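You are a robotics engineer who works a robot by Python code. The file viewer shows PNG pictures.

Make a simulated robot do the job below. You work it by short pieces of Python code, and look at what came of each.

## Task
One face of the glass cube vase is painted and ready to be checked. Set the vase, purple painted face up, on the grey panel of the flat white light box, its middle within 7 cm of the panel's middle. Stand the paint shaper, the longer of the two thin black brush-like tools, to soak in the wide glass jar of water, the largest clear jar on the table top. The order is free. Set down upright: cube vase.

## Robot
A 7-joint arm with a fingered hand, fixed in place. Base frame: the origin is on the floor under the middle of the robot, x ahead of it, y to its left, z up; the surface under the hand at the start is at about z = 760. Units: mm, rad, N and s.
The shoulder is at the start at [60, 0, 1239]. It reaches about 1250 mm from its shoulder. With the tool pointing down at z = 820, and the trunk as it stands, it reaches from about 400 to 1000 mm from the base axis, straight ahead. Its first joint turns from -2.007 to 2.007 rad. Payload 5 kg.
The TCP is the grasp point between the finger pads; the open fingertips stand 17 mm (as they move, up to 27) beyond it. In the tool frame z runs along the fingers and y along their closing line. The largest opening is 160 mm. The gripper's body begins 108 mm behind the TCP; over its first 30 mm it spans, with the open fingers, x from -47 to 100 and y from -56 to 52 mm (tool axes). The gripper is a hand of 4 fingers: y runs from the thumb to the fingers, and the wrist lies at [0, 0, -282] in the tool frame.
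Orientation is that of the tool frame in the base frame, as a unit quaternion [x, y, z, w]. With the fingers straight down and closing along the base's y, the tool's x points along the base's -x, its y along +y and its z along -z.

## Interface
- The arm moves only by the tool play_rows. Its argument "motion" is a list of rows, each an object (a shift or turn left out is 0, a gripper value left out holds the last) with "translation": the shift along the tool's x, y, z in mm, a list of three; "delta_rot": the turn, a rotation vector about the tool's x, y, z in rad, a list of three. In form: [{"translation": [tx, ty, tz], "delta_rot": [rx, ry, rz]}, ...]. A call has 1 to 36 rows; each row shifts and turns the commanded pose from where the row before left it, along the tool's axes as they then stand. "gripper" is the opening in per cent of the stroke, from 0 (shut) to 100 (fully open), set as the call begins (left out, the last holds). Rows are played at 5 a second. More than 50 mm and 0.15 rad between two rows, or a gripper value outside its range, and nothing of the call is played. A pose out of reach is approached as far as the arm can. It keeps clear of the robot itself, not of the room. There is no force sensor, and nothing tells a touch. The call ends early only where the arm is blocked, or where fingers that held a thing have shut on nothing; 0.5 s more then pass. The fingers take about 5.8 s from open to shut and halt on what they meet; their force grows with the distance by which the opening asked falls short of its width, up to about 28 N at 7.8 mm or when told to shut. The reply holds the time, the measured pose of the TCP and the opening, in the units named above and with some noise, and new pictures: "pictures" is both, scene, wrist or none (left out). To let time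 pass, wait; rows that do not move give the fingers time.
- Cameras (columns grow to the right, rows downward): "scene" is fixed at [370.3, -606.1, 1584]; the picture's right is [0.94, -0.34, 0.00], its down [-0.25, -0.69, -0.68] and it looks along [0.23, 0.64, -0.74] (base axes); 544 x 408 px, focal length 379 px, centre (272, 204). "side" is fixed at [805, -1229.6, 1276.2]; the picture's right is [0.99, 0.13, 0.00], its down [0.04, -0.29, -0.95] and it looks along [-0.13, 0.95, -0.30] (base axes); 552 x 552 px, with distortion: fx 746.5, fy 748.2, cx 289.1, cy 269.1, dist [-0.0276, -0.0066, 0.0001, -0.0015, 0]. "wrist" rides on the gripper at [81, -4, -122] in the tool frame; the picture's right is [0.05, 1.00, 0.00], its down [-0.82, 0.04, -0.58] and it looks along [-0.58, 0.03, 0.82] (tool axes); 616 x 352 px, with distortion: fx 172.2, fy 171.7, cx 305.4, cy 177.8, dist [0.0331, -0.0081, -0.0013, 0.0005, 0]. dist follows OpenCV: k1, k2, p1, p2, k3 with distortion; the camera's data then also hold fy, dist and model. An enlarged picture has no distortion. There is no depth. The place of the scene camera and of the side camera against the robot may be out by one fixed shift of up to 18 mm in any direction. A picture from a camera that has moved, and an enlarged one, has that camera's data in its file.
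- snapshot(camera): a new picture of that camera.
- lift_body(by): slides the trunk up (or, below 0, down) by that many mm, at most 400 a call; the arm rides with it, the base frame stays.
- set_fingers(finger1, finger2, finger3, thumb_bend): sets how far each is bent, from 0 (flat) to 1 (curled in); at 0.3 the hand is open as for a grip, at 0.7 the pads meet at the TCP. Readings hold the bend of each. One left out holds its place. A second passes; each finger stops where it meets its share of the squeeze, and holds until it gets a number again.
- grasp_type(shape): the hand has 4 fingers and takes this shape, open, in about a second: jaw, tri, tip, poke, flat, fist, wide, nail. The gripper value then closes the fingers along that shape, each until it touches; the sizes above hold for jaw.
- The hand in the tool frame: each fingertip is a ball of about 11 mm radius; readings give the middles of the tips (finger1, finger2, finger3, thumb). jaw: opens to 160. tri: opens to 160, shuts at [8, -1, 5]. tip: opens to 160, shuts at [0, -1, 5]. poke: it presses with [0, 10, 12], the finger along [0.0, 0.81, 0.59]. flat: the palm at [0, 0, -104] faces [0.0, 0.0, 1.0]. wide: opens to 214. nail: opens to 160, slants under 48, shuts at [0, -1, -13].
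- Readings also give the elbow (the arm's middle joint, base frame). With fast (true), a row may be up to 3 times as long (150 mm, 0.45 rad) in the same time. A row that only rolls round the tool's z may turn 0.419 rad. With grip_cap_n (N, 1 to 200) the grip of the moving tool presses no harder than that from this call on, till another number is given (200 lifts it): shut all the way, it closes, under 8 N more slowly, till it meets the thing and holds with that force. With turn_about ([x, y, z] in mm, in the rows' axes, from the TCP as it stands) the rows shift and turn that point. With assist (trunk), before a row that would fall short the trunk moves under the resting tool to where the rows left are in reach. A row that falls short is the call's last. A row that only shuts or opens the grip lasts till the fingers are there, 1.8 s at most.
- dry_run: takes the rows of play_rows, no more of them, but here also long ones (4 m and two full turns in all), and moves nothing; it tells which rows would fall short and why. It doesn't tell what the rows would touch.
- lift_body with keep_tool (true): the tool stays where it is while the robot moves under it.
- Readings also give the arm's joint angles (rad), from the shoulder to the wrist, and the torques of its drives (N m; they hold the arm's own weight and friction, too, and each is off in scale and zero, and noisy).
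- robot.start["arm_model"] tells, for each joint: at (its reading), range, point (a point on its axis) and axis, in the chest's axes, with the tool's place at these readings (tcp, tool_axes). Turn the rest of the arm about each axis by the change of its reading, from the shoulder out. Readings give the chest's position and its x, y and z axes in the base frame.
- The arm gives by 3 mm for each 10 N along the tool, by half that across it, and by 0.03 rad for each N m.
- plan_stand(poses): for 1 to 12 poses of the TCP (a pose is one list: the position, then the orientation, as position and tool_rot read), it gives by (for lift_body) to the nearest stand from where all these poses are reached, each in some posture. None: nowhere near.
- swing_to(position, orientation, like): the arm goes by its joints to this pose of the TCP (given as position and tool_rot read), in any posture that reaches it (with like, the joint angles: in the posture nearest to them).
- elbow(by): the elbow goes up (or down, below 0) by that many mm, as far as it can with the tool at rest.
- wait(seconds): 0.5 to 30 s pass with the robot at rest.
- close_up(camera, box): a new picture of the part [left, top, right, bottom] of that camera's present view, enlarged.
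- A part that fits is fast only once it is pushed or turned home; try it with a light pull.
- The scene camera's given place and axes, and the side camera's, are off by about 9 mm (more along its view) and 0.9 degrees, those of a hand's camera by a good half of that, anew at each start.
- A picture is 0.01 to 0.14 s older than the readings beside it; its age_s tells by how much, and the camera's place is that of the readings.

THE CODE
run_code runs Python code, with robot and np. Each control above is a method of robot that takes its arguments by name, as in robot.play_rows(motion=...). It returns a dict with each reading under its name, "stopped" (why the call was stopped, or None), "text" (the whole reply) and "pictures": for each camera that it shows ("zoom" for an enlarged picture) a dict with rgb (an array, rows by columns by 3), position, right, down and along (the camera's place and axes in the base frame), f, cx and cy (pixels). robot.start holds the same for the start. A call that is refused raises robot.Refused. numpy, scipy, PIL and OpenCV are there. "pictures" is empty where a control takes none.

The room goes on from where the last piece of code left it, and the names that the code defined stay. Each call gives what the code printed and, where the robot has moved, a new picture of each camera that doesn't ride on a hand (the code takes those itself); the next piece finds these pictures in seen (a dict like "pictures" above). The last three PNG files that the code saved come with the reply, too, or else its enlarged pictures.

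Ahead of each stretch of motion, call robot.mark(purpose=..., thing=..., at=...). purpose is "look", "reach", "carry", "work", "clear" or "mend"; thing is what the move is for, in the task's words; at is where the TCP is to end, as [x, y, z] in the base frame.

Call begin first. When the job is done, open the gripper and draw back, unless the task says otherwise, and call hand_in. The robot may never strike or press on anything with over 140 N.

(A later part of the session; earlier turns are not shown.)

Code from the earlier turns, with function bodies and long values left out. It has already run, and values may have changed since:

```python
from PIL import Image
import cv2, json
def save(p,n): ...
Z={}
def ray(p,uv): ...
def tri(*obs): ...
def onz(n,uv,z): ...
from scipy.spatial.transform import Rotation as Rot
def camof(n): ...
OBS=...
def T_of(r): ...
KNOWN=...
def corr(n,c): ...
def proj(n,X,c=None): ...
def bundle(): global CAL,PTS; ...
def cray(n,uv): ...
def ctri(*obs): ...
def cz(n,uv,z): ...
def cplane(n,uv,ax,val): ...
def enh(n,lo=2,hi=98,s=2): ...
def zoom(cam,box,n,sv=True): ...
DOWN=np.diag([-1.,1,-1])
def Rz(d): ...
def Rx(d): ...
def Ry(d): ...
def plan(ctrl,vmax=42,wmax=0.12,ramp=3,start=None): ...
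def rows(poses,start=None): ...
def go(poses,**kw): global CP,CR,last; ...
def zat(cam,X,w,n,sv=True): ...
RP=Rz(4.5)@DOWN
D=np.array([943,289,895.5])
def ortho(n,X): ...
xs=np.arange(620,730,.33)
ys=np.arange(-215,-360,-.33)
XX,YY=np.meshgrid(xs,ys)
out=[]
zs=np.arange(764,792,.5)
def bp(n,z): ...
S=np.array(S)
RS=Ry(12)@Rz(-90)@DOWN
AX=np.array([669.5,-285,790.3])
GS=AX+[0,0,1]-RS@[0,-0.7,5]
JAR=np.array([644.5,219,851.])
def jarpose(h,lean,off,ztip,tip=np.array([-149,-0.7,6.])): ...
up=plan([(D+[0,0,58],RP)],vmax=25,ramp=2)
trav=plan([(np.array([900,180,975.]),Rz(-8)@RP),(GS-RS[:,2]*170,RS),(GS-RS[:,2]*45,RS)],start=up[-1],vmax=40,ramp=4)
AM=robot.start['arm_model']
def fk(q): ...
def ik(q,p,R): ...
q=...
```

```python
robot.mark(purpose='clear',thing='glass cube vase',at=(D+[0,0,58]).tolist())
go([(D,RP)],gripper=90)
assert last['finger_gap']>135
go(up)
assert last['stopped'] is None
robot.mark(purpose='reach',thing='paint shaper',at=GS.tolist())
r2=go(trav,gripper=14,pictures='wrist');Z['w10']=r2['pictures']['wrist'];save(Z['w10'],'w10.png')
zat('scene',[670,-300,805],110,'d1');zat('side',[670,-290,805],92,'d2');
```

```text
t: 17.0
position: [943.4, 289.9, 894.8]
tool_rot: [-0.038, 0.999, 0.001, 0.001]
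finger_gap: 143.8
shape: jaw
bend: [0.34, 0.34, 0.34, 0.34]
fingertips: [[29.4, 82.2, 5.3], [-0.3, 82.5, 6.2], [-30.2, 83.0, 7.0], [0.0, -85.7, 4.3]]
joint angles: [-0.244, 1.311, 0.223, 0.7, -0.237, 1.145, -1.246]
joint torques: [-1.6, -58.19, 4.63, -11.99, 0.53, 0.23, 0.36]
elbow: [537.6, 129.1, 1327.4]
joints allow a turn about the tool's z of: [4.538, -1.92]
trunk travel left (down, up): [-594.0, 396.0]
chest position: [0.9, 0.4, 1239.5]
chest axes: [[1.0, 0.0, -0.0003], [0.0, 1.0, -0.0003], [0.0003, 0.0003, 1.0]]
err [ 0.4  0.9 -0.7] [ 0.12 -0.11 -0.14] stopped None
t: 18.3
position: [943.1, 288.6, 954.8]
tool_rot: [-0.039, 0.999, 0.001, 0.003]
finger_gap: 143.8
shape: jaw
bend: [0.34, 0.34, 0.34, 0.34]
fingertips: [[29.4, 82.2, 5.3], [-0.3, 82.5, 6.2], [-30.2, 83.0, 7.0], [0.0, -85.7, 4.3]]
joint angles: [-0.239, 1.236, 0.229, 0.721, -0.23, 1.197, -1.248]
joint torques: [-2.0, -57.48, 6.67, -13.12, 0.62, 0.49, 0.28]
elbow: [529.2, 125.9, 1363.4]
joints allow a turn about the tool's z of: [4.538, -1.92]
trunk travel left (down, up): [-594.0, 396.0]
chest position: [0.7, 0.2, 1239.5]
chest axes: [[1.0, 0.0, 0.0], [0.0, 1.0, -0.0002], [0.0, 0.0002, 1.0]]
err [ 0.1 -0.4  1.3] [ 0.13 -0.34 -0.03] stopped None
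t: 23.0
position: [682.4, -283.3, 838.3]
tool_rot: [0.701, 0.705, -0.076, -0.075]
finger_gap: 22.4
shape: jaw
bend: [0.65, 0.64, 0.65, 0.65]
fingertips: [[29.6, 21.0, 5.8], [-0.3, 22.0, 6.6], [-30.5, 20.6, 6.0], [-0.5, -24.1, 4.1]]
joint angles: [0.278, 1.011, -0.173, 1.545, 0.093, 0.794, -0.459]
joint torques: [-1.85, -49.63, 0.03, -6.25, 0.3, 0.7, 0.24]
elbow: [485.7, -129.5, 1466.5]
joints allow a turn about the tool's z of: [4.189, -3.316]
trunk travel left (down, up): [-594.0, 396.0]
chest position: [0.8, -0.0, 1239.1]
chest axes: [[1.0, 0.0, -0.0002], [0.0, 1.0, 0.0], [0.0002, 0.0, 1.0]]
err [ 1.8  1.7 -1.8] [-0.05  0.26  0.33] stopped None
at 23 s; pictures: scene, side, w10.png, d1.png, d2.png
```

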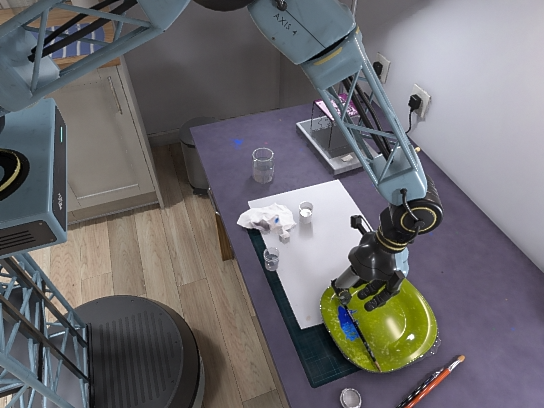

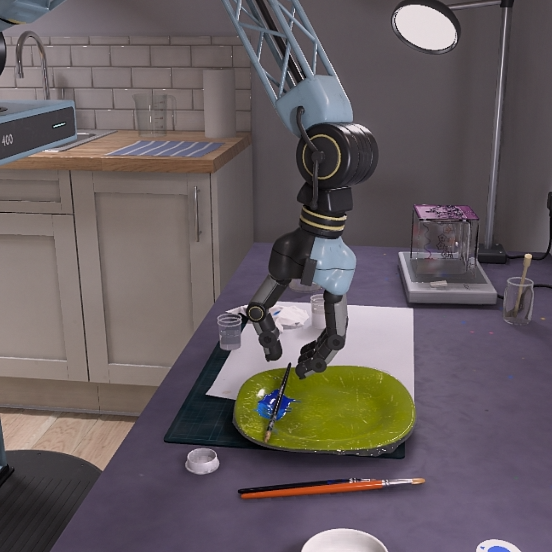

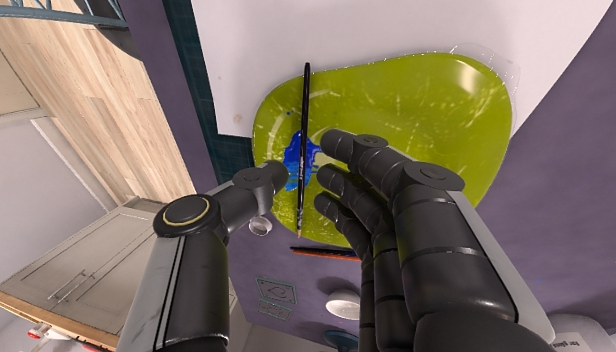

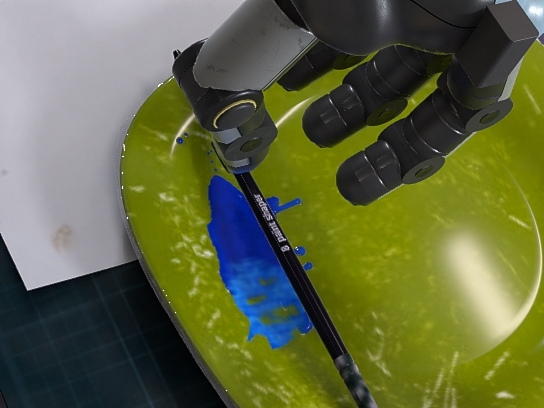

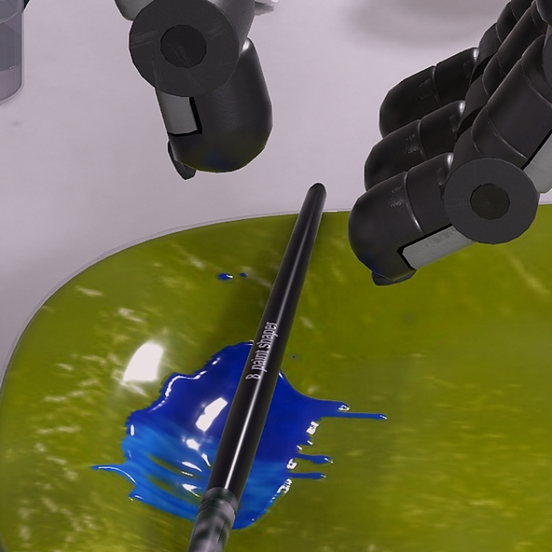

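```python
rr=[robot.snapshot(camera='wrist') for _ in range(3)];print([r.get('position') for r in rr])
P2,R2=T_of(r2)
for t in [(30,21.5,6),(0,21.5,6),(-30,21.5,6),(0,-24,4)]:print((P2+R2@t).round(1),proj('d1',P2+R2@t).round(1),proj('d2',P2+R2@t).round(1))
print(ctri(('d1',(360,181)),('d2',(396,229))))
zoom('wrist',[150,55,480,245],'w11')
zoom('wrist',[240,115,370,190],'w12')
for k in ['s_end','s_tip','q1','q2','q3','q5']:print(k,proj('w11',PTS[k]).round(1),proj('w12',PTS[k]).round(1))
```

```text
[None, None, None]
[ 702.  -253.2  827.8] [294.3  70.5] [428.6 130.7]
[ 702.1 -283.2  827.9] [326.8 125.3] [415.5 183.9]
[ 702.3 -313.2  827.9] [360.8 182.6] [401.7 240. ]
[ 658.1 -283.4  839.5] [244.  143.6] [227.1 128.4]
(array([ 701.1, -313.5,  830.7]), [0.0, 0.0])
s_end [290.2   7.8] [ 307.3 -255.7]
s_tip [274.9 339.6] [268.9 578.4]
q1 [331.6 176.4] [411.5 168.2]
q2 [255.3 102.9] [219.7 -16.7]
q3 [311.9 205.9] [361.8 242.2]
q5 [236.3 244.6] [171.7 339.7]
at 23 s; pictures: w11.png, w12.png
```

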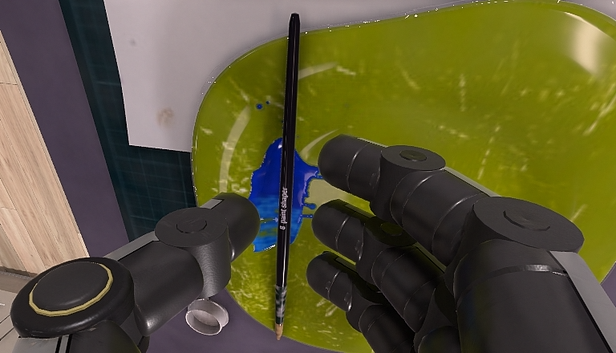

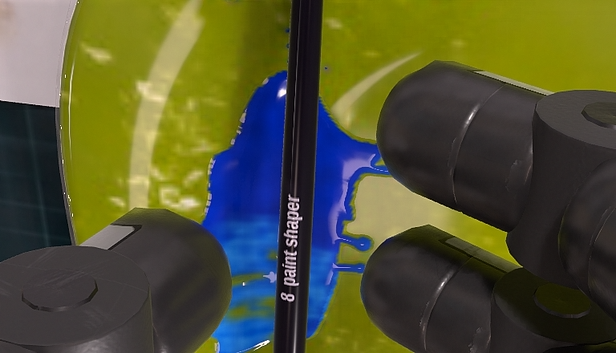

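```python
print(Z['w10']['position'],[r['pictures']['wrist']['position'] for r in rr],Z['w11']['position'],rr[0]['text'])
for t in [(30,21.5,6),(0,21.5,6),(-30,21.5,6),(0,-24,4)]:print(proj('w11',P2+R2@t).round(1),proj('w12',P2+R2@t).round(1))
OBS['s_end'].append(('w11',(295,14)));OBS['s_tip'].append(('w11',(279,340)));OBS['q2'].append(('w11',(259.5,106)));OBS['q3'].append(('w12',(365,244)))
for t,n,uv in [((-30,21.5,6),'d1',(360,181)),((0,21.5,6),'d1',(326,124)),((-30,21.5,6),'d2',(396,229)),((0,-24,4),'d2',(220,120))]:KNOWN.append((P2+R2@t,n,uv))
bundle()
```

```text
[ 702.7 -203.   960.5] [array([ 702.7, -203. ,  960.5]), array([ 702.7, -203. ,  960.5]), array([ 702.7, -203. ,  960.5])] [ 702.7 -203.   960.5] taken
[343.1 155.5] [440.3 115.5]
[333.8 218.2] [416.8 273.2]
[326.4 267.8] [398.3 397.9]
[232.2 216.4] [161.4 268.8]
cost 32.73630762137275 137 table 761.2787599505301 1.0359410444829944
[-3.882 -3.246 -5.969 -0.007  0.01  -0.002  2.289  4.905 -0.434 -0.009  0.002  0.002  2.636 -3.678  6.72   0.006 -0.001  0.002 -2.868  2.552 -2.327]
A [709.9 371.8 761.2] [0.9 1.1 1.1] [(0.3, -0.3), (-0.1, -0.1), (-0.7, -2.0)]
B [810.7 298.7 761.2] [0.9 1.1 1.1] [(-0.2, -0.9), (-0.5, -0.2), (0.1, -0.1)]
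C [963.7  20.3 761.4] [0.9 0.9 1.1] [(0.0, 0.6), (0.6, -0.2), (0.6, -0.4)]
D [996.6  19.9 761.3] [1.  1.  1.1] [(0.1, -0.0), (-0.3, 0.3), (0.1, 0.2)]
E [952.3  64.8 761.3] [1.  1.  1.1] [(0.1, 0.5), (0.4, -0.9), (0.4, -0.3)]
F [1095.8  212.2  761.3] [1.5 1.2 1.2] [(0.2, 0.2), (0.4, -0.2)]
G [863.  125.2 761.3] [0.9 0.9 1.1] [(-0.1, 0.2), (0.4, -0.4), (0.1, -0.1)]
H [598.2 433.8 761.3] [1.  1.2 1.1] [(0.5, 0.2), (0.1, -0.1)]
I [615.8 376.7 761.2] [0.9 1.1 1.1] [(-0.1, -0.8), (-0.3, -0.1)]
p1 [845.7 401.1 790.4] [1.2 1.5 1.8] [(0.4, -0.2), (-0.0, 0.0), (0.1, -0.5)]
p2 [995.2 413.1 789.4] [1.5 1.7 1.8] [(0.2, -0.8), (-0.6, 1.2), (-0.3, -0.1)]
p3 [1009.9  203.   790.6] [1.2 1.2 1.5] [(-0.1, 0.3), (-0.1, -0.2), (0.2, 0.4)]
p4 [860.1 192.3 791.4] [0.9 1.  1.3] [(-0.1, -0.1), (0.4, 0.0), (-0.1, -0.2)]
v1 [637.1 -82.7 885.9] [0.5 0.6 1. ] [(-0.3, -0.9), (0.1, 3.0), (-0.3, 0.0), (-0.0, 0.0)]
v2 [753.8 -73.2 887.6] [0.8 0.8 1.1] [(-0.9, 0.6), (-1.9, -0.7), (0.3, 0.4), (-0.4, 0.6)]
v3 [ 765.9 -191.3  888.8] [0.8 0.8 1.1] [(0.2, 0.6), (-2.6, -2.4), (0.7, 0.4), (-0.3, 0.1)]
v4 [ 648.7 -203.4  887.9] [0.5 0.7 1. ] [(0.6, -0.3), (0.5, -0.3), (0.2, -0.3), (-0.1, -0.2)]
d1 [ 650.7 -100.4  885.2] [0.3 0.4 0.7] [(0.4, -0.1), (-0.0, 1.7), (-0.2, -0.3), (0.3, 0.2)]
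d2 [ 659.1 -181.7  885.2] [0.4 0.4 0.7] [(-0.0, -0.1), (1.5, 1.2), (-0.3, -0.7), (0.1, 0.3)]
ob [ 862.9 -462.2  768. ] [0.8 0.9 1. ] [(-0.5, 0.8), (-0.9, -0.1), (0.5, 0.6)]
s_end [ 670.2 -208.1  790.1] [0.4 0.4 1. ] [(1.1, 0.7), (0.6, -0.2), (-0.5, -0.5)]
s_tip [ 669.4 -435.8  789.5] [0.4 0.6 0.8] [(1.1, 1.6), (-0.7, -5.1), (0.8, 0.4), (-1.8, -0.1)]
jar [644.2 218.1 851. ] [1.  1.3 2. ] [(-1.6, 0.7), (-5.2, -1.2), (-0.1, 1.5)]
q1 [ 696.1 -291.3  770.3] [0.5 0.5 0.9] [(0.6, 0.0), (-2.2, -0.3), (0.3, 0.0)]
q2 [ 652.4 -249.7  784.1] [0.4 0.4 0.9] [(-0.1, 1.3), (1.7, -2.1), (-0.1, 0.5), (-0.6, -0.4)]
q3 [ 685.7 -313.6  770.9] [0.4 0.5 0.9] [(-0.5, 0.6), (-2.8, -2.5), (0.5, -0.5), (1.7, 0.8)]
q5 [ 636.6 -348.4  782. ] [0.4 0.5 0.9] [(0.7, -1.7), (-2.3, 4.5), (-0.3, -0.2)]
at 23 s; pictures: none, as the robot has not moved
```

```python
AX=np.array([670.2,-286,789.7]);GS=AX+[0,0,2]-RS@[0,-0.7,5];print(GS)
robot.mark(purpose='reach',thing='paint shaper',at=GS.tolist())
r3=go([(GS-RS[:,2]*h,RS) for h in (36,22,11,4,1,0)],gripper=11.5,pictures='wrist')
zoom('wrist',[190,75,430,215],'w13');zat('scene',[670,-300,795],92,'d1b');zat('side',[670,-290,795],92,'d2b');
```

```text
[ 671.92426177 -286.          796.44519982]
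t: 24.5
position: [672.5, -285.4, 797.3]
tool_rot: [0.702, 0.705, -0.076, -0.075]
finger_gap: 18.4
shape: jaw
bend: [0.65, 0.65, 0.65, 0.65]
fingertips: [[30.4, 20.6, 5.5], [0.0, 20.7, 6.1], [-30.4, 19.9, 6.6], [-0.2, -20.6, 4.0]]
joint angles: [0.29, 1.066, -0.164, 1.546, 0.094, 0.735, -0.464]
joint torques: [-1.29, -48.34, -0.53, -6.78, 0.48, 0.8, 0.27]
elbow: [496.0, -138.4, 1441.3]
joints allow a turn about the tool's z of: [4.189, -3.316]
trunk travel left (down, up): [-594.0, 396.0]
chest position: [0.7, -0.1, 1239.1]
chest axes: [[1.0, 0.0, 0.0], [0.0, 1.0, 0.0001], [0.0, -0.0001, 1.0]]
err [0.6 0.6 0.9] [-0.06  0.25  0.25] stopped None
at 25 s; pictures: scene, side, w13.png, d1b.png, d2b.png
```

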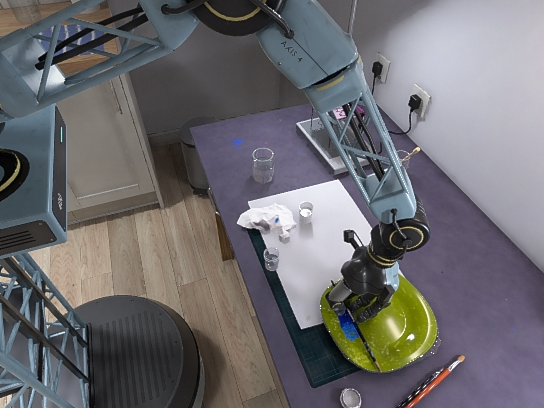

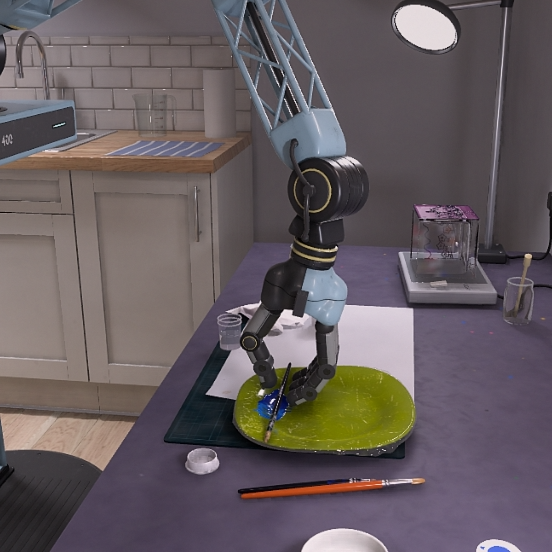

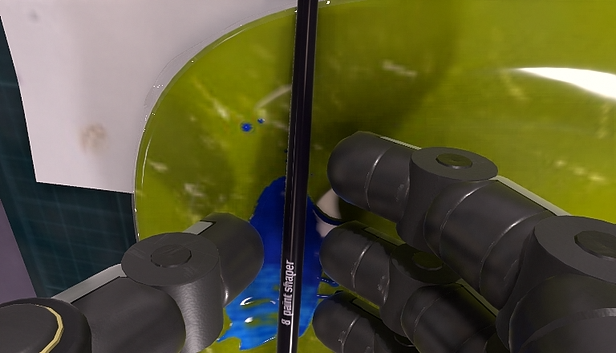

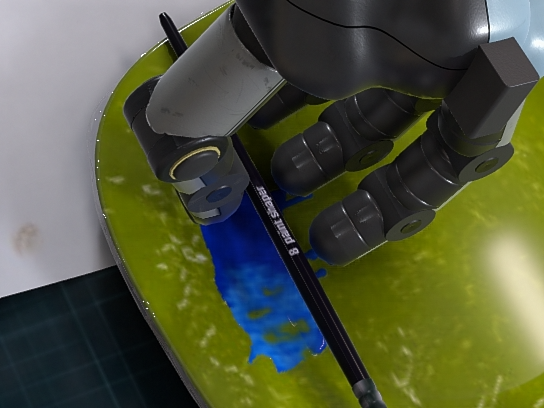

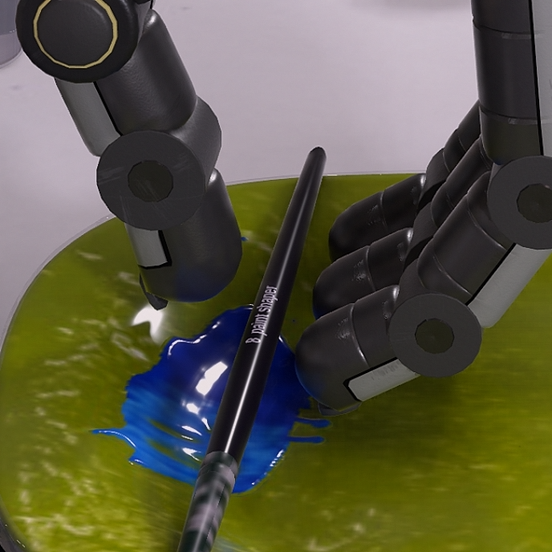

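```python
P3,R3=T_of(r3)
th=cplane('d2b',(191,250),1,-285.6);f3=cplane('d2b',(343,363),1,-315.4);print(th,f3,(th+f3)/2,P3+R3@[0,-20.8,4],P3+R3@[-30,20,6])
for X in [PTS['s_end'],PTS['s_tip'],AX]:print(R3.T@(X-P3))
print(proj('d2b',AX),proj('w13',AX))
```

```text
[ 649.7 -285.6  798.2] [ 689.6 -315.4  786.8] [ 669.65 -300.5   792.5 ] [ 651.32509314 -285.49198286  797.80483505] [ 690.90220129 -315.32954666  787.22124886]
[77.31170029 -0.44014401  7.38594769]
[-150.34457575   -1.99781767    8.55339061]
[-0.58270927 -0.63732809  7.91607623]
[276.91045826 288.64175572] [295.05690263 245.32220903]
at 25 s; pictures: none, as the robot has not moved
```

```python
GS=GS+RS[:,2]*2
robot.mark(purpose='reach',thing='paint shaper',at=GS.tolist())
r4=go([(GS,RS),(GS,RS)],gripper=0,grip_cap_n=12,pictures='wrist')
zoom('wrist',[190,75,430,215],'w14');zat('scene',[670,-300,795],92,'d1c');zat('side',[670,-290,795],92,'d2c');
```

```text
t: 25.4
position: [672.1, -285.1, 795.4]
tool_rot: [0.702, 0.705, -0.075, -0.074]
finger_gap: 3.6
shape: jaw
bend: [0.69, 0.69, 0.69, 0.69]
fingertips: [[29.7, 11.3, 6.7], [-0.9, 12.6, 6.8], [-30.7, 13.4, 6.0], [0.2, -15.3, 4.2]]
joint angles: [0.29, 1.068, -0.162, 1.545, 0.096, 0.735, -0.464]
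joint torques: [-1.23, -46.25, -0.41, -5.68, 0.52, 0.93, 0.43]
elbow: [498.4, -138.1, 1442.6]
joints allow a turn about the tool's z of: [4.189, -3.316]
trunk travel left (down, up): [-594.0, 396.0]
chest position: [0.7, -0.1, 1239.1]
chest axes: [[1.0, 0.0, -0.0001], [0.0, 1.0, 0.0001], [0.0001, -0.0001, 1.0]]
err [0.6 0.9 0.9] [-0.06  0.09  0.25] stopped None
at 25 s; pictures: scene, side, w14.png, d1c.png, d2c.png
```

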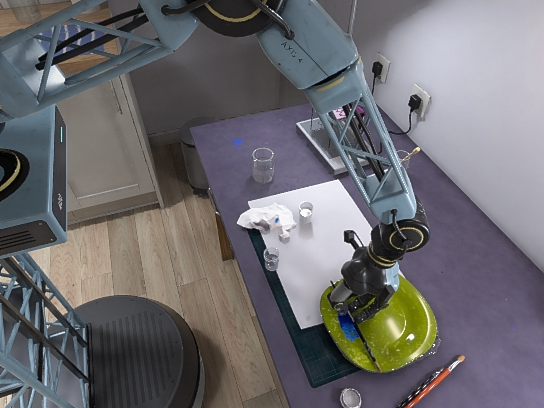

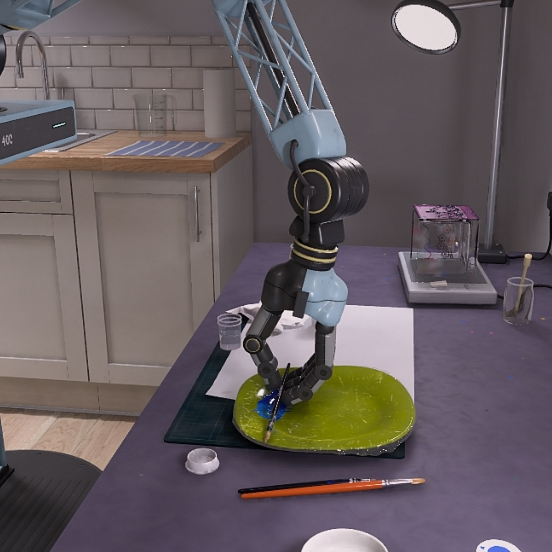

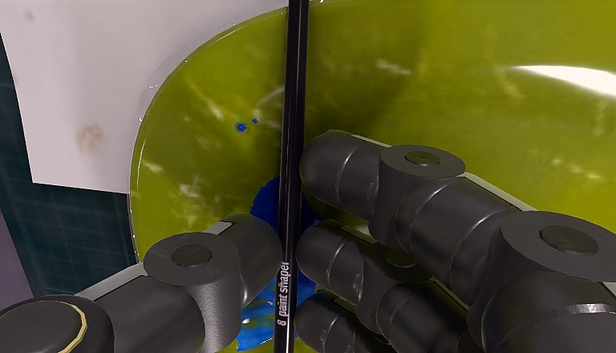

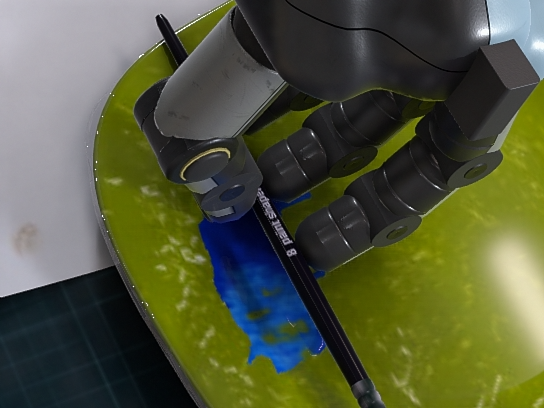

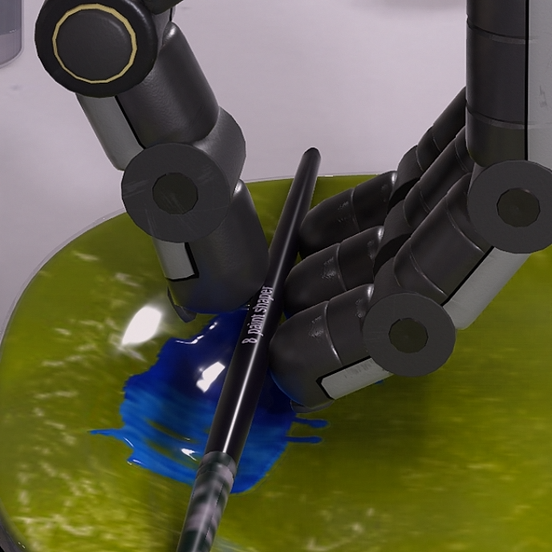

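```python
TIP=np.array([-150.5,-1.5,6.5])
A=jarpose(100,24,0,878,TIP);B=jarpose(100,24,-20,767,TIP)
robot.mark(purpose='carry',thing='paint shaper',at=B[0].tolist())
r5=go([(GS+[0,0,h],RS) for h in (4,12,24,38,48)],pictures='wrist')
zoom('wrist',[190,75,430,215],'w15');zat('side',[670,-310,825],130,'d2d')
carry=plan([(GS+[0,15,150],Rx(12)@RS),(A[0]+[8,-110,35],A[1]),A],vmax=38,wmax=.1,ramp=3)
for p,R in carry:print(p.round(),(p+R@TIP).round())
print(robot.dry_run(motion=rows(carry+[B]))['text'])
```

```text
t: 26.9
position: [671.8, -285.6, 844.5]
tool_rot: [0.701, 0.705, -0.076, -0.074]
finger_gap: 0.0
shape: jaw
bend: [0.72, 0.7, 0.71, 0.72]
fingertips: [[30.0, 3.7, 4.9], [-0.1, 9.7, 7.5], [-30.0, 7.1, 5.5], [0.0, -9.1, 3.0]]
joint angles: [0.272, 0.99, -0.185, 1.58, 0.103, 0.778, -0.475]
joint torques: [-1.69, -47.06, 0.47, -7.37, 0.26, 0.82, 0.23]
elbow: [483.3, -126.9, 1475.3]
joints allow a turn about the tool's z of: [4.189, -3.316]
trunk travel left (down, up): [-594.0, 396.0]
chest position: [0.3, -0.8, 1238.3]
chest axes: [[1.0, 0.0, -0.0001], [0.0, 1.0, 0.0001], [0.0001, -0.0001, 1.0]]
err [0.3 0.4 2. ] [-0.13  0.18  0.34] stopped None
[ 671. -285.  850.] [ 669. -435.  841.]
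[ 671. -279.  868.] [ 669. -429.  853.]
[ 670. -262.  895.] [ 668. -410.  869.]
[ 669. -236.  921.] [ 667. -381.  882.]
[ 667. -206.  942.] [ 666. -347.  889.]
[ 665. -173.  959.] [ 664. -309.  894.]
[ 663. -139.  973.] [ 663. -270.  897.]
[ 661. -105.  985.] [ 662. -228.  898.]
[659. -70. 995.] [ 660. -186.  899.]
[ 657.  -34. 1004.] [ 659. -142.  899.]
[ 654.    2. 1012.] [658. -98. 899.]
[ 652.   38. 1019.] [656. -54. 899.]
[ 650.   74. 1024.] [655. -10. 899.]
[ 648.  110. 1029.] [653.  34. 899.]
[ 645.  147. 1031.] [652.  78. 897.]
[ 643.  183. 1032.] [650. 121. 895.]
[ 640.  220. 1029.] [648. 162. 890.]
[ 638.  250. 1024.] [646. 195. 884.]
[ 637.  268. 1020.] [645. 213. 880.]
[ 636.  274. 1018.] [644. 219. 878.]
every row is in reach
fingertips at the last pose, as now bent (base frame): [[641.0, 272.0, 933.0], [649.0, 263.0, 905.0], [648.0, 249.0, 878.0], [630.0, 256.0, 906.0]]
at 27 s; pictures: scene, side, w15.png, d2d.png
```

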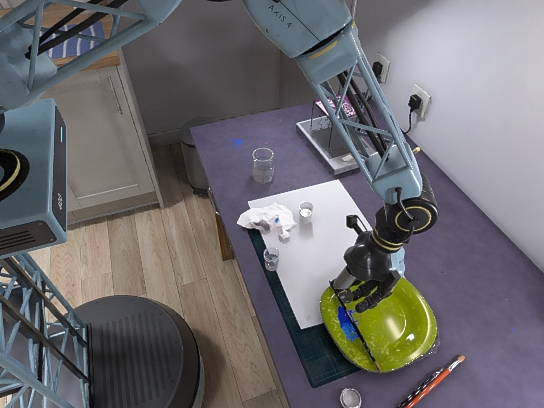

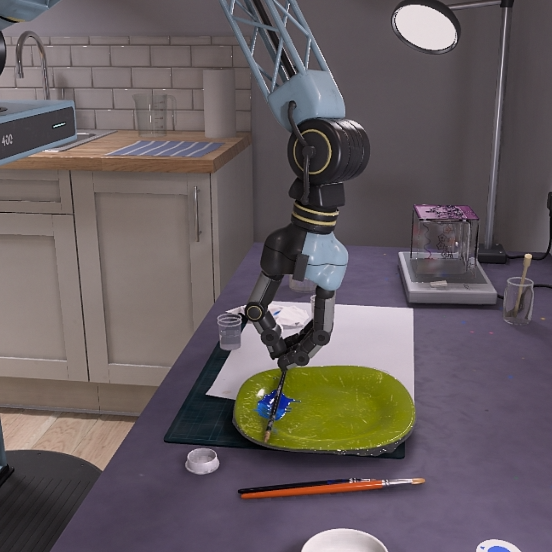

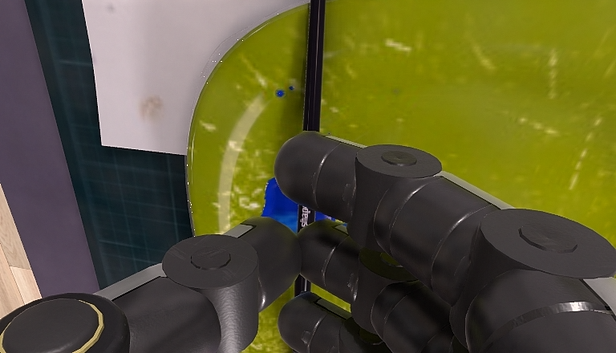

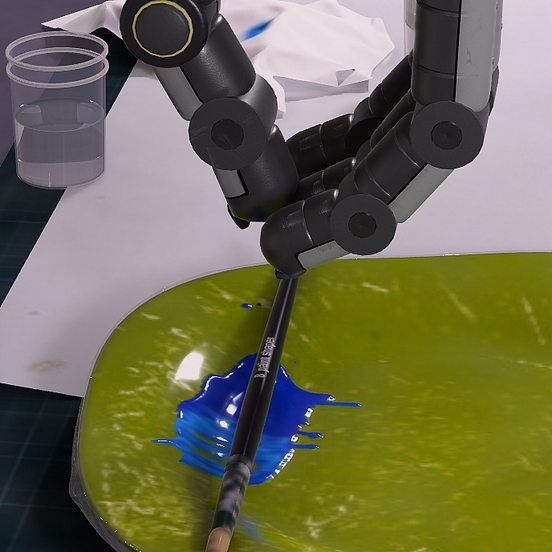

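```python
zat('scene',[670,-320,785],150,'e1');zat('side',[670,-320,785],95,'e2');zoom('wrist',[150,55,480,245],'w16')
for k in ['s_end','s_tip','q1','q2','q5']:print(k,proj('e1',PTS[k]).round(1),proj('e2',PTS[k]).round(1),proj('w16',PTS[k]).round(1))
```

```text
s_end [191.2  49.6] [338.7  56. ] [319.  14.]
s_tip [371.1 384.9] [194.2 514. ] [290.3 337.2]
q1 [281.6 160.4] [400.  281.2] [350.9 176.3]
q2 [193.9 115.7] [247.3 143.4] [279.5 104.7]
q5 [243.6 266.3] [115.7 335.7] [254.3 243.6]
at 27 s; pictures: e1.png, e2.png, w16.png
```

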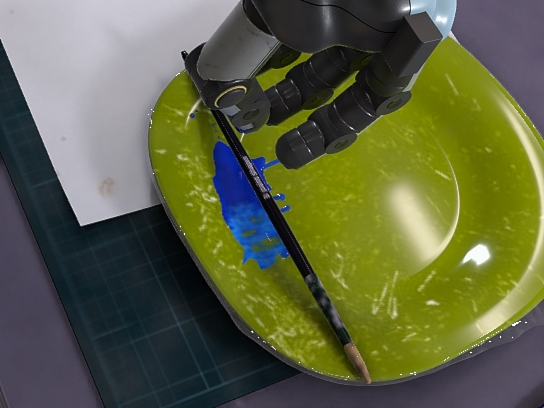

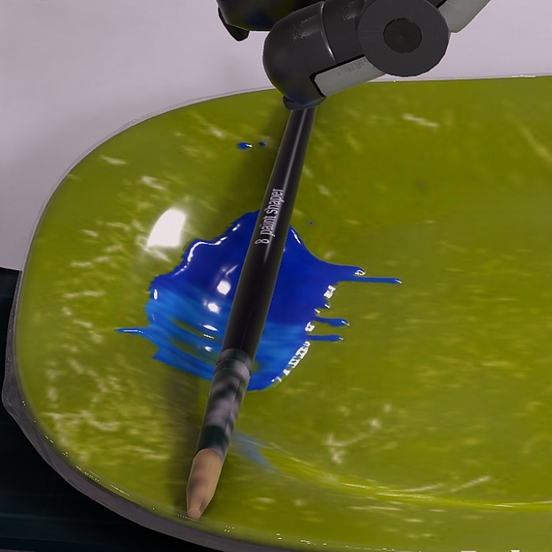

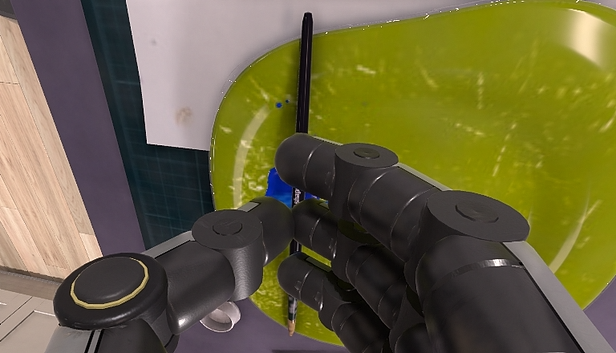

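```python
e_end=cz('w16',(308,13),790);print(e_end,cz('e1',(184,52),790),cz('e2',(192,517),789),cz('e2',(232,362),790),cz('e2',(298,130),790))
RN=Rz(-89.5)@DOWN
robot.mark(purpose='mend',thing='paint shaper',at=[668,-305,780])
print(robot.grasp_type(shape='nail')['text'])
H=np.array([668.7,-305,815.])
ps=plan([(H,RN)],vmax=3,wmax=.012,ramp=3);print(len(ps))
r6=go(ps,gripper=11.5,grip_cap_n=200,pictures='wrist')
zoom('wrist',[190,75,430,215],'w17');zat('scene',[690,-300,810],150,'e3');zat('side',[670,-300,810],92,'e4');
```

```text
[ 665.3 -208.   790. ] [ 664.9 -208.1  790. ] [ 669.  -436.2  789. ] [ 667.4 -371.3  790. ] [ 665.7 -252.5  790. ]
t: 27.8
position: [671.7, -285.5, 844.3]
tool_rot: [0.702, 0.705, -0.076, -0.075]
finger_gap: 159.4
shape: nail
bend: [0.06, 0.33, 0.11, 0.32]
fingertips: [[29.9, 120.3, -10.6], [0.4, 85.0, 8.3], [-30.4, 114.0, -6.4], [-0.6, -86.3, 7.1]]
joint angles: [0.272, 0.991, -0.185, 1.578, 0.103, 0.78, -0.475]
joint torques: [-1.46, -48.02, -0.18, -6.36, 0.24, 0.72, 0.41]
elbow: [483.3, -126.9, 1475.3]
trunk travel left (down, up): [-594.0, 396.0]
chest position: [0.3, -0.7, 1238.4]
chest axes: [[1.0, 0.0, -0.0001], [0.0, 1.0, 0.0], [0.0001, 0.0, 1.0]]
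21
t: 32.2
position: [667.6, -304.9, 815.7]
tool_rot: [0.705, 0.709, -0.004, -0.001]
finger_gap: 17.9
shape: nail
bend: [0.01, 0.71, 0.02, 0.56]
fingertips: [[29.7, 125.4, -14.9], [-0.5, 20.4, -11.0], [-30.6, 123.1, -15.5], [-0.3, -21.5, -14.0]]
joint angles: [0.394, 0.965, -0.093, 1.71, 0.152, 0.478, -0.588]
joint torques: [-1.33, -45.28, 1.99, -6.16, 0.55, 0.44, 0.33]
elbow: [460.1, -173.2, 1488.0]
joints allow a turn about the tool's z of: [4.363, -3.316]
trunk travel left (down, up): [-594.0, 396.0]
chest position: [0.5, -0.9, 1238.4]
chest axes: [[1.0, 0.0, -0.0002], [0.0, 1.0, 0.0002], [0.0002, -0.0002, 1.0]]
err [-1.1  0.1  0.7] [-0.24  0.4  -0.18] stopped None
at 32 s; pictures: scene, side, w17.png, e3.png, e4.png
```

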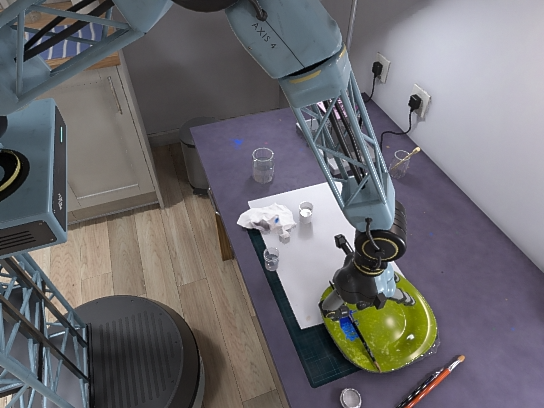

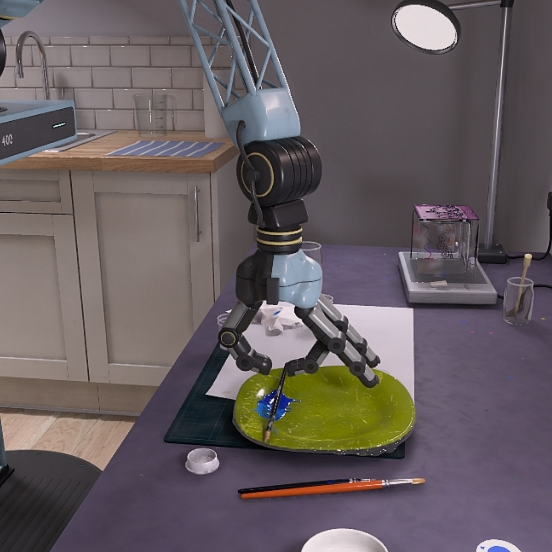

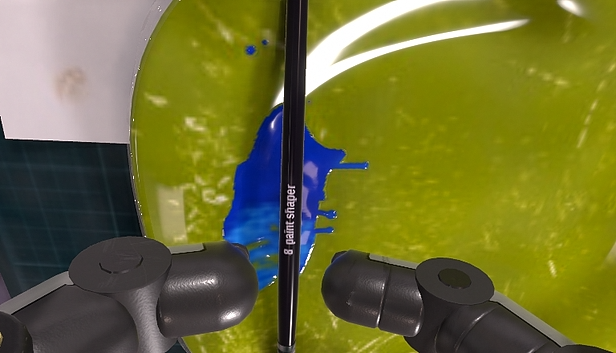

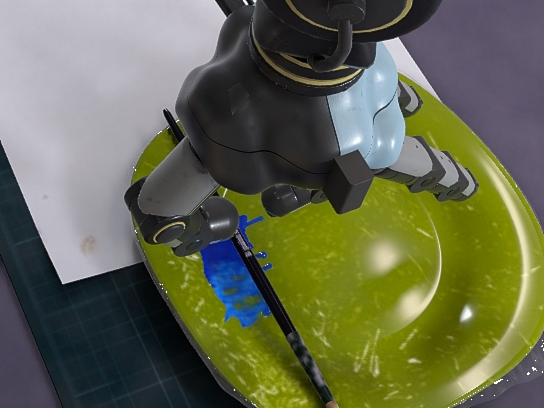

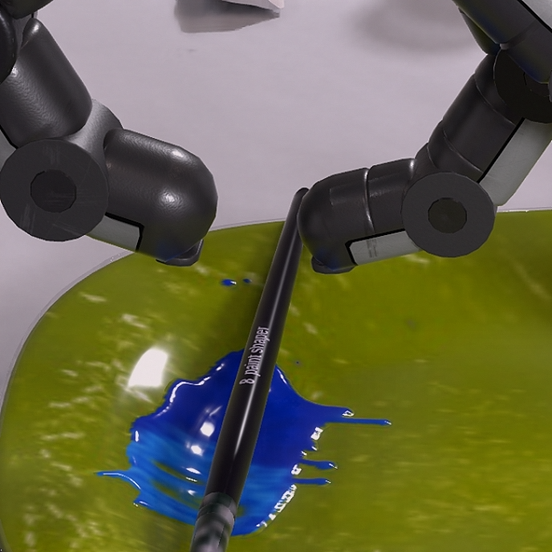

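```python
P6,R6=T_of(r6)
for nm,uv in [('th ball',(166,200)),('th nail tip',(200,258)),('th nail bot',(188,265)),('f ball',(346,218)),('f nail tip',(312,266)),('f nail bot',(325,273)),('hub',(53,241))]:
    X=cplane('e4',uv,1,-305);print(nm,X,(R6.T@(X-P6)).round(1))
for uv in [(297,5),(292,170),(287,340)]:
    for z in (788,790,792):
        X=cz('w17',uv,z);print(X,proj('e3',X).round(1),proj('e4',X).round(1))
zoom('side',[263,352,303,392],'e5');zoom('wrist',[265,160,345,206],'w18');zat('scene',[667,-340,790],60,'e6')
for z in (787,790,793):print([proj('e6',cz('w17',uv,z)).round(1) for uv in [(289,280),(287,340)]])
```

```text
th ball [ 645.9 -305.   830.8] [ -0.  -21.8 -14.9]
th nail tip [ 653.7 -305.   816.6] [ -0.  -13.9  -0.8]
th nail bot [ 650.9 -305.   814.7] [ -0.  -16.7   1.1]
f ball [ 687.5 -305.   828.8] [ -0.3  19.8 -13.2]
f nail tip [ 679.7 -305.   816.2] [-0.2 12.1 -0.6]
f nail bot [ 682.7 -305.   814.7] [-0.2 15.1  0.9]
hub [ 619.3 -305.   818.8] [  0.2 -48.3  -2.8]
[ 666.2 -237.3  788. ] [187.2 148.1] [294.5 246.6]
[ 666.2 -237.1  790. ] [187.5 146.3] [294.6 238.9]
[ 666.2 -237.   792. ] [187.8 144.6] [294.7 231.3]
[ 667.3 -287.3  788. ] [224.8 214.5] [270.1 339. ]
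[ 667.3 -286.4  790. ] [224.6 211.7] [270.6 329.6]
[ 667.3 -285.6  792. ] [224.5 209.1] [271.  320.4]
[ 669.2 -370.8  788. ] [294.  336.6] [224.2 513.4]
[ 669.2 -368.7  790. ] [292.9 332. ] [225.6 500.5]
[ 669.2 -366.7  792. ] [291.8 327.5] [226.9 487.9]
[array([271.7, 194.6]), array([346.8, 327.9])]
[array([268.6, 180.5]), array([342.2, 310.8])]
[array([266.2, 166.6]), array([337.7, 293.7])]
at 32 s; pictures: e5.png, w18.png, e6.png
```

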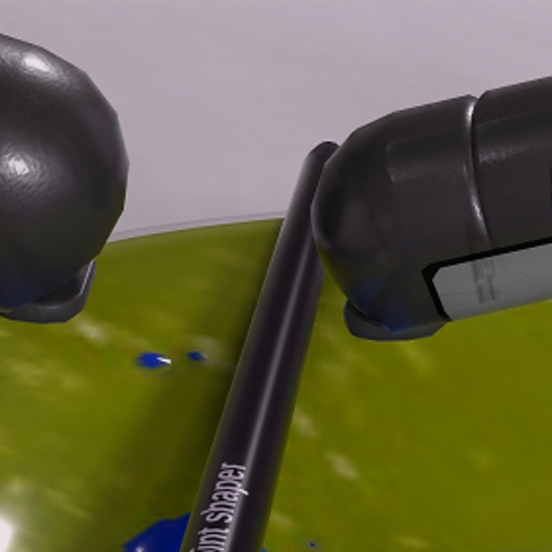

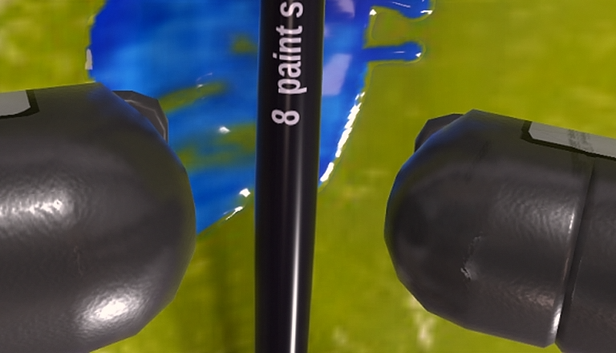

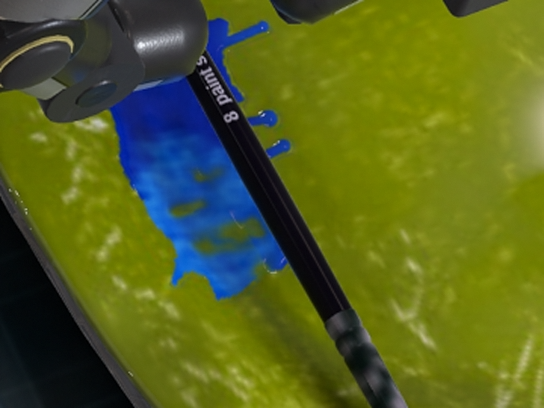

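```python
print(ctri(('e6',(231,117)),('w18',(285,117)),('e4',(246,381))),ctri(('w18',(285,117)),('e4',(246,381))))
print(ctri(('e6',(268,119)),('w18',(413,6)),('e4',(333,465))))
print('dia',np.linalg.norm(cz('w18',(256,117),790)-cz('w18',(320,117),790)),np.linalg.norm(cz('w18',(254,250),790)-cz('w18',(313,250),790)),cz('w18',(284,250),790))
```

```text
(array([ 666.8, -318.2,  793. ]), [0.4, 0.8, 0.6]) (array([ 666.9, -318.5,  793. ]), [0.6, 0.6])
(array([ 684.7, -313.6,  770.2]), [0.9, 0.5, 0.9])
dia 8.31504660239503 8.215229759416394 [ 668.5 -342.8  790. ]
at 32 s; pictures: none, as the robot has not moved
```

```python
RN=Ry(2)@Rz(-89)@DOWN;GN=np.array([668.2,-312,783.3])
robot.mark(purpose='mend',thing='paint shaper',at=GN.tolist())
r7=go(plan([(GN,RN)],vmax=9,ramp=3),pictures='wrist')
zoom('wrist',[255,150,355,207],'w19');zat('side',[668,-312,792],60,'e7');
```

```text
t: 33.8
position: [667.9, -310.2, 784.1]
tool_rot: [0.702, 0.711, -0.011, -0.013]
finger_gap: 17.9
shape: nail
bend: [0.01, 0.71, 0.02, 0.56]
fingertips: [[29.7, 125.4, -14.9], [-0.5, 20.4, -11.0], [-30.6, 123.1, -15.5], [-0.3, -21.5, -14.0]]
joint angles: [0.394, 1.03, -0.098, 1.658, 0.143, 0.492, -0.586]
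joint torques: [-1.4, -47.69, 1.64, -5.46, 0.51, 0.3, 0.4]
elbow: [472.7, -176.8, 1458.4]
joints allow a turn about the tool's z of: [4.363, -3.316]
trunk travel left (down, up): [-594.0, 396.0]
chest position: [0.4, -0.8, 1238.4]
chest axes: [[1.0, 0.0, -0.0001], [0.0, 1.0, 0.0001], [0.0001, -0.0001, 1.0]]
err [-0.3  1.8  0.8] [ 0.14 -0.05 -0.27] stopped None
at 34 s; pictures: scene, side, w19.png, e7.png
```

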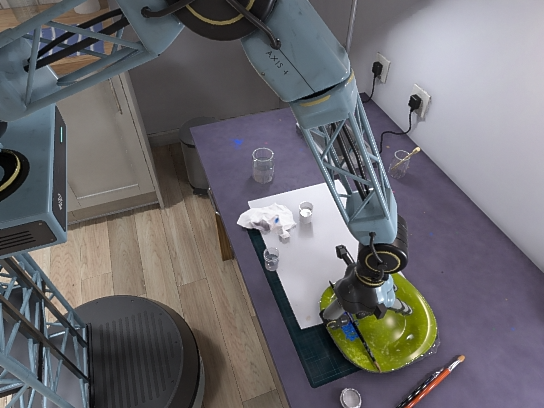

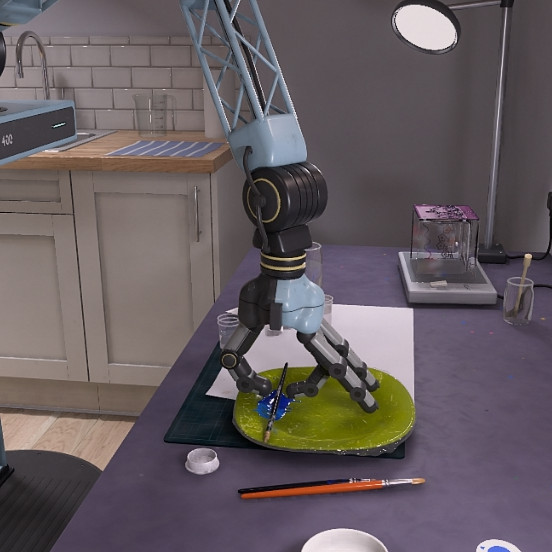

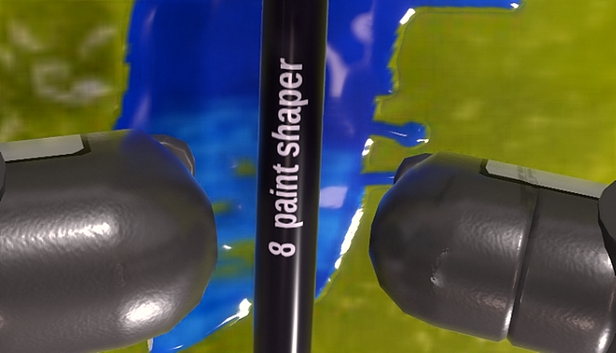

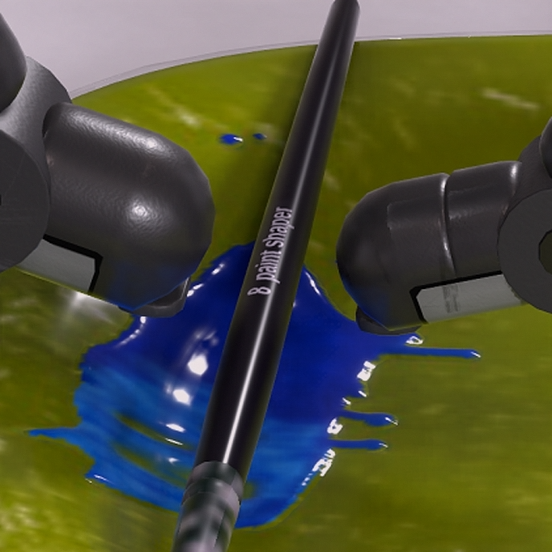

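```python
r8=go([(GN,RN)]*3,gripper=0,grip_cap_n=5)
zat('side',[668,-312,792],60,'e8');
robot.mark(purpose='carry',thing='paint shaper',at=[641,250,885])
r9=go([(GN+[0,0,h],RN) for h in (2,5,10,18,26)],pictures='wrist')
zoom('wrist',[150,55,480,245],'w20');zat('side',[668,-312,802],92,'e9');
```

```text
t: 35.5
position: [667.8, -310.3, 784.1]
tool_rot: [0.702, 0.711, -0.011, -0.013]
finger_gap: 0.0
shape: nail
bend: [0.12, 0.75, 0.12, 0.85]
fingertips: [[29.9, 113.2, -6.7], [0.1, 9.5, -10.5], [-30.1, 113.7, -4.9], [0.2, -13.5, -12.8]]
joint angles: [0.394, 1.028, -0.098, 1.658, 0.143, 0.492, -0.586]
joint torques: [-2.24, -47.34, 0.58, -5.77, 0.59, 0.3, 0.27]
elbow: [472.7, -176.8, 1458.4]
joints allow a turn about the tool's z of: [4.363, -3.316]
trunk travel left (down, up): [-594.0, 396.0]
chest position: [0.4, -0.8, 1238.4]
chest axes: [[1.0, 0.0, -0.0001], [0.0, 1.0, 0.0001], [0.0001, -0.0001, 1.0]]
err [-0.4  1.7  0.8] [ 0.14 -0.05 -0.27] stopped None
t: 36.9
position: [668.6, -310.1, 811.0]
tool_rot: [0.702, 0.711, -0.012, -0.012]
finger_gap: 0.0
shape: nail
bend: [0.23, 0.74, 0.22, 0.85]
fingertips: [[29.8, 100.5, 2.1], [0.1, 9.5, -10.5], [-30.2, 101.2, 2.0], [0.2, -13.5, -12.8]]
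joint angles: [0.389, 0.986, -0.101, 1.676, 0.14, 0.518, -0.583]
joint torques: [-1.78, -47.02, 0.84, -6.11, 0.51, 0.49, 0.39]
elbow: [466.0, -170.7, 1480.1]
joints allow a turn about the tool's z of: [4.363, -3.316]
trunk travel left (down, up): [-594.0, 396.0]
chest position: [0.4, -0.8, 1238.4]
chest axes: [[1.0, 0.0, -0.0001], [0.0, 1.0, 0.0], [0.0001, 0.0, 1.0]]
err [0.4 1.9 1.7] [-0.02 -0.05 -0.27] stopped None
at 37 s; pictures: scene, side, e8.png, w20.png, e9.png
```

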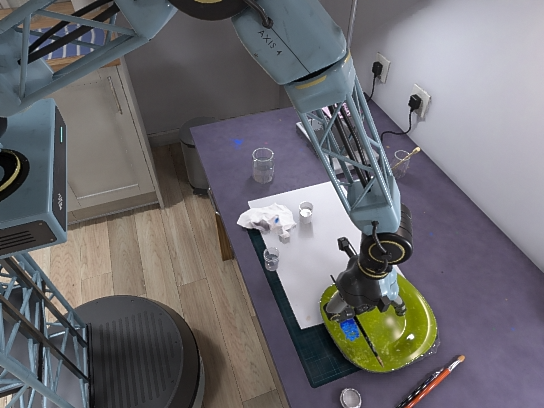

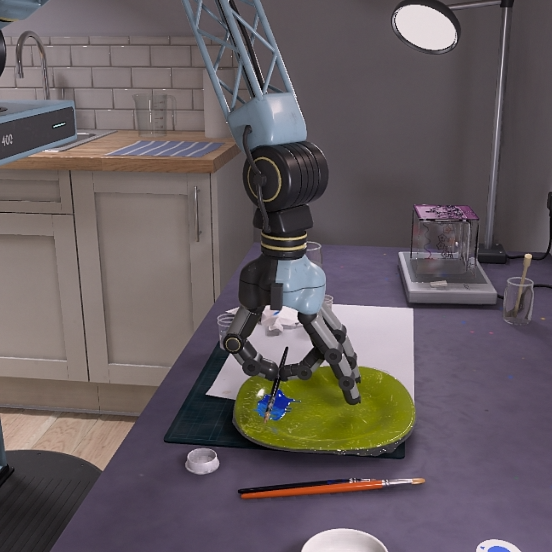

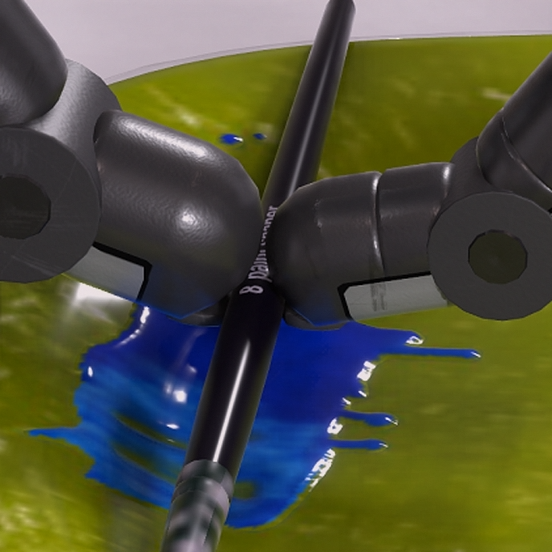

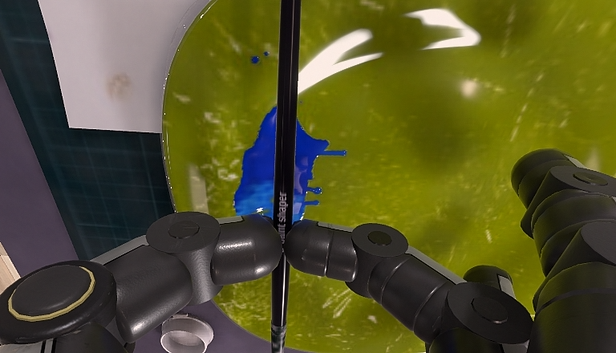

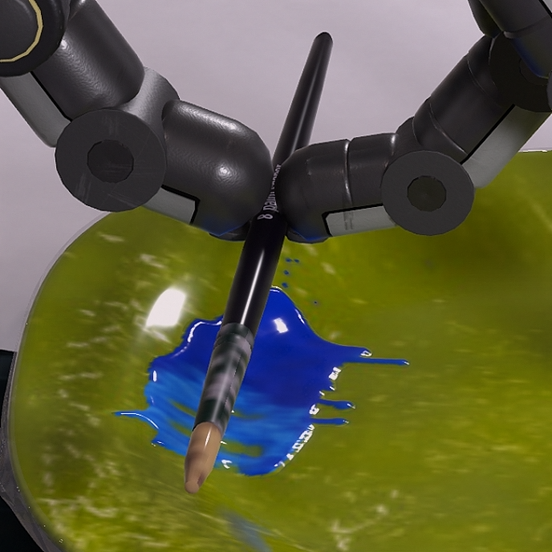

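```python
import time
time.sleep(2)
zat('scene',[670,-340,815],150,'f1');zat('side',[668,-312,802],92,'f2');Z['w21']=robot.snapshot(camera='wrist')['pictures']['wrist'];save(Z['w21'],'w21.png')
```

```text
at 37 s; pictures: f1.png, f2.png, w21.png
```

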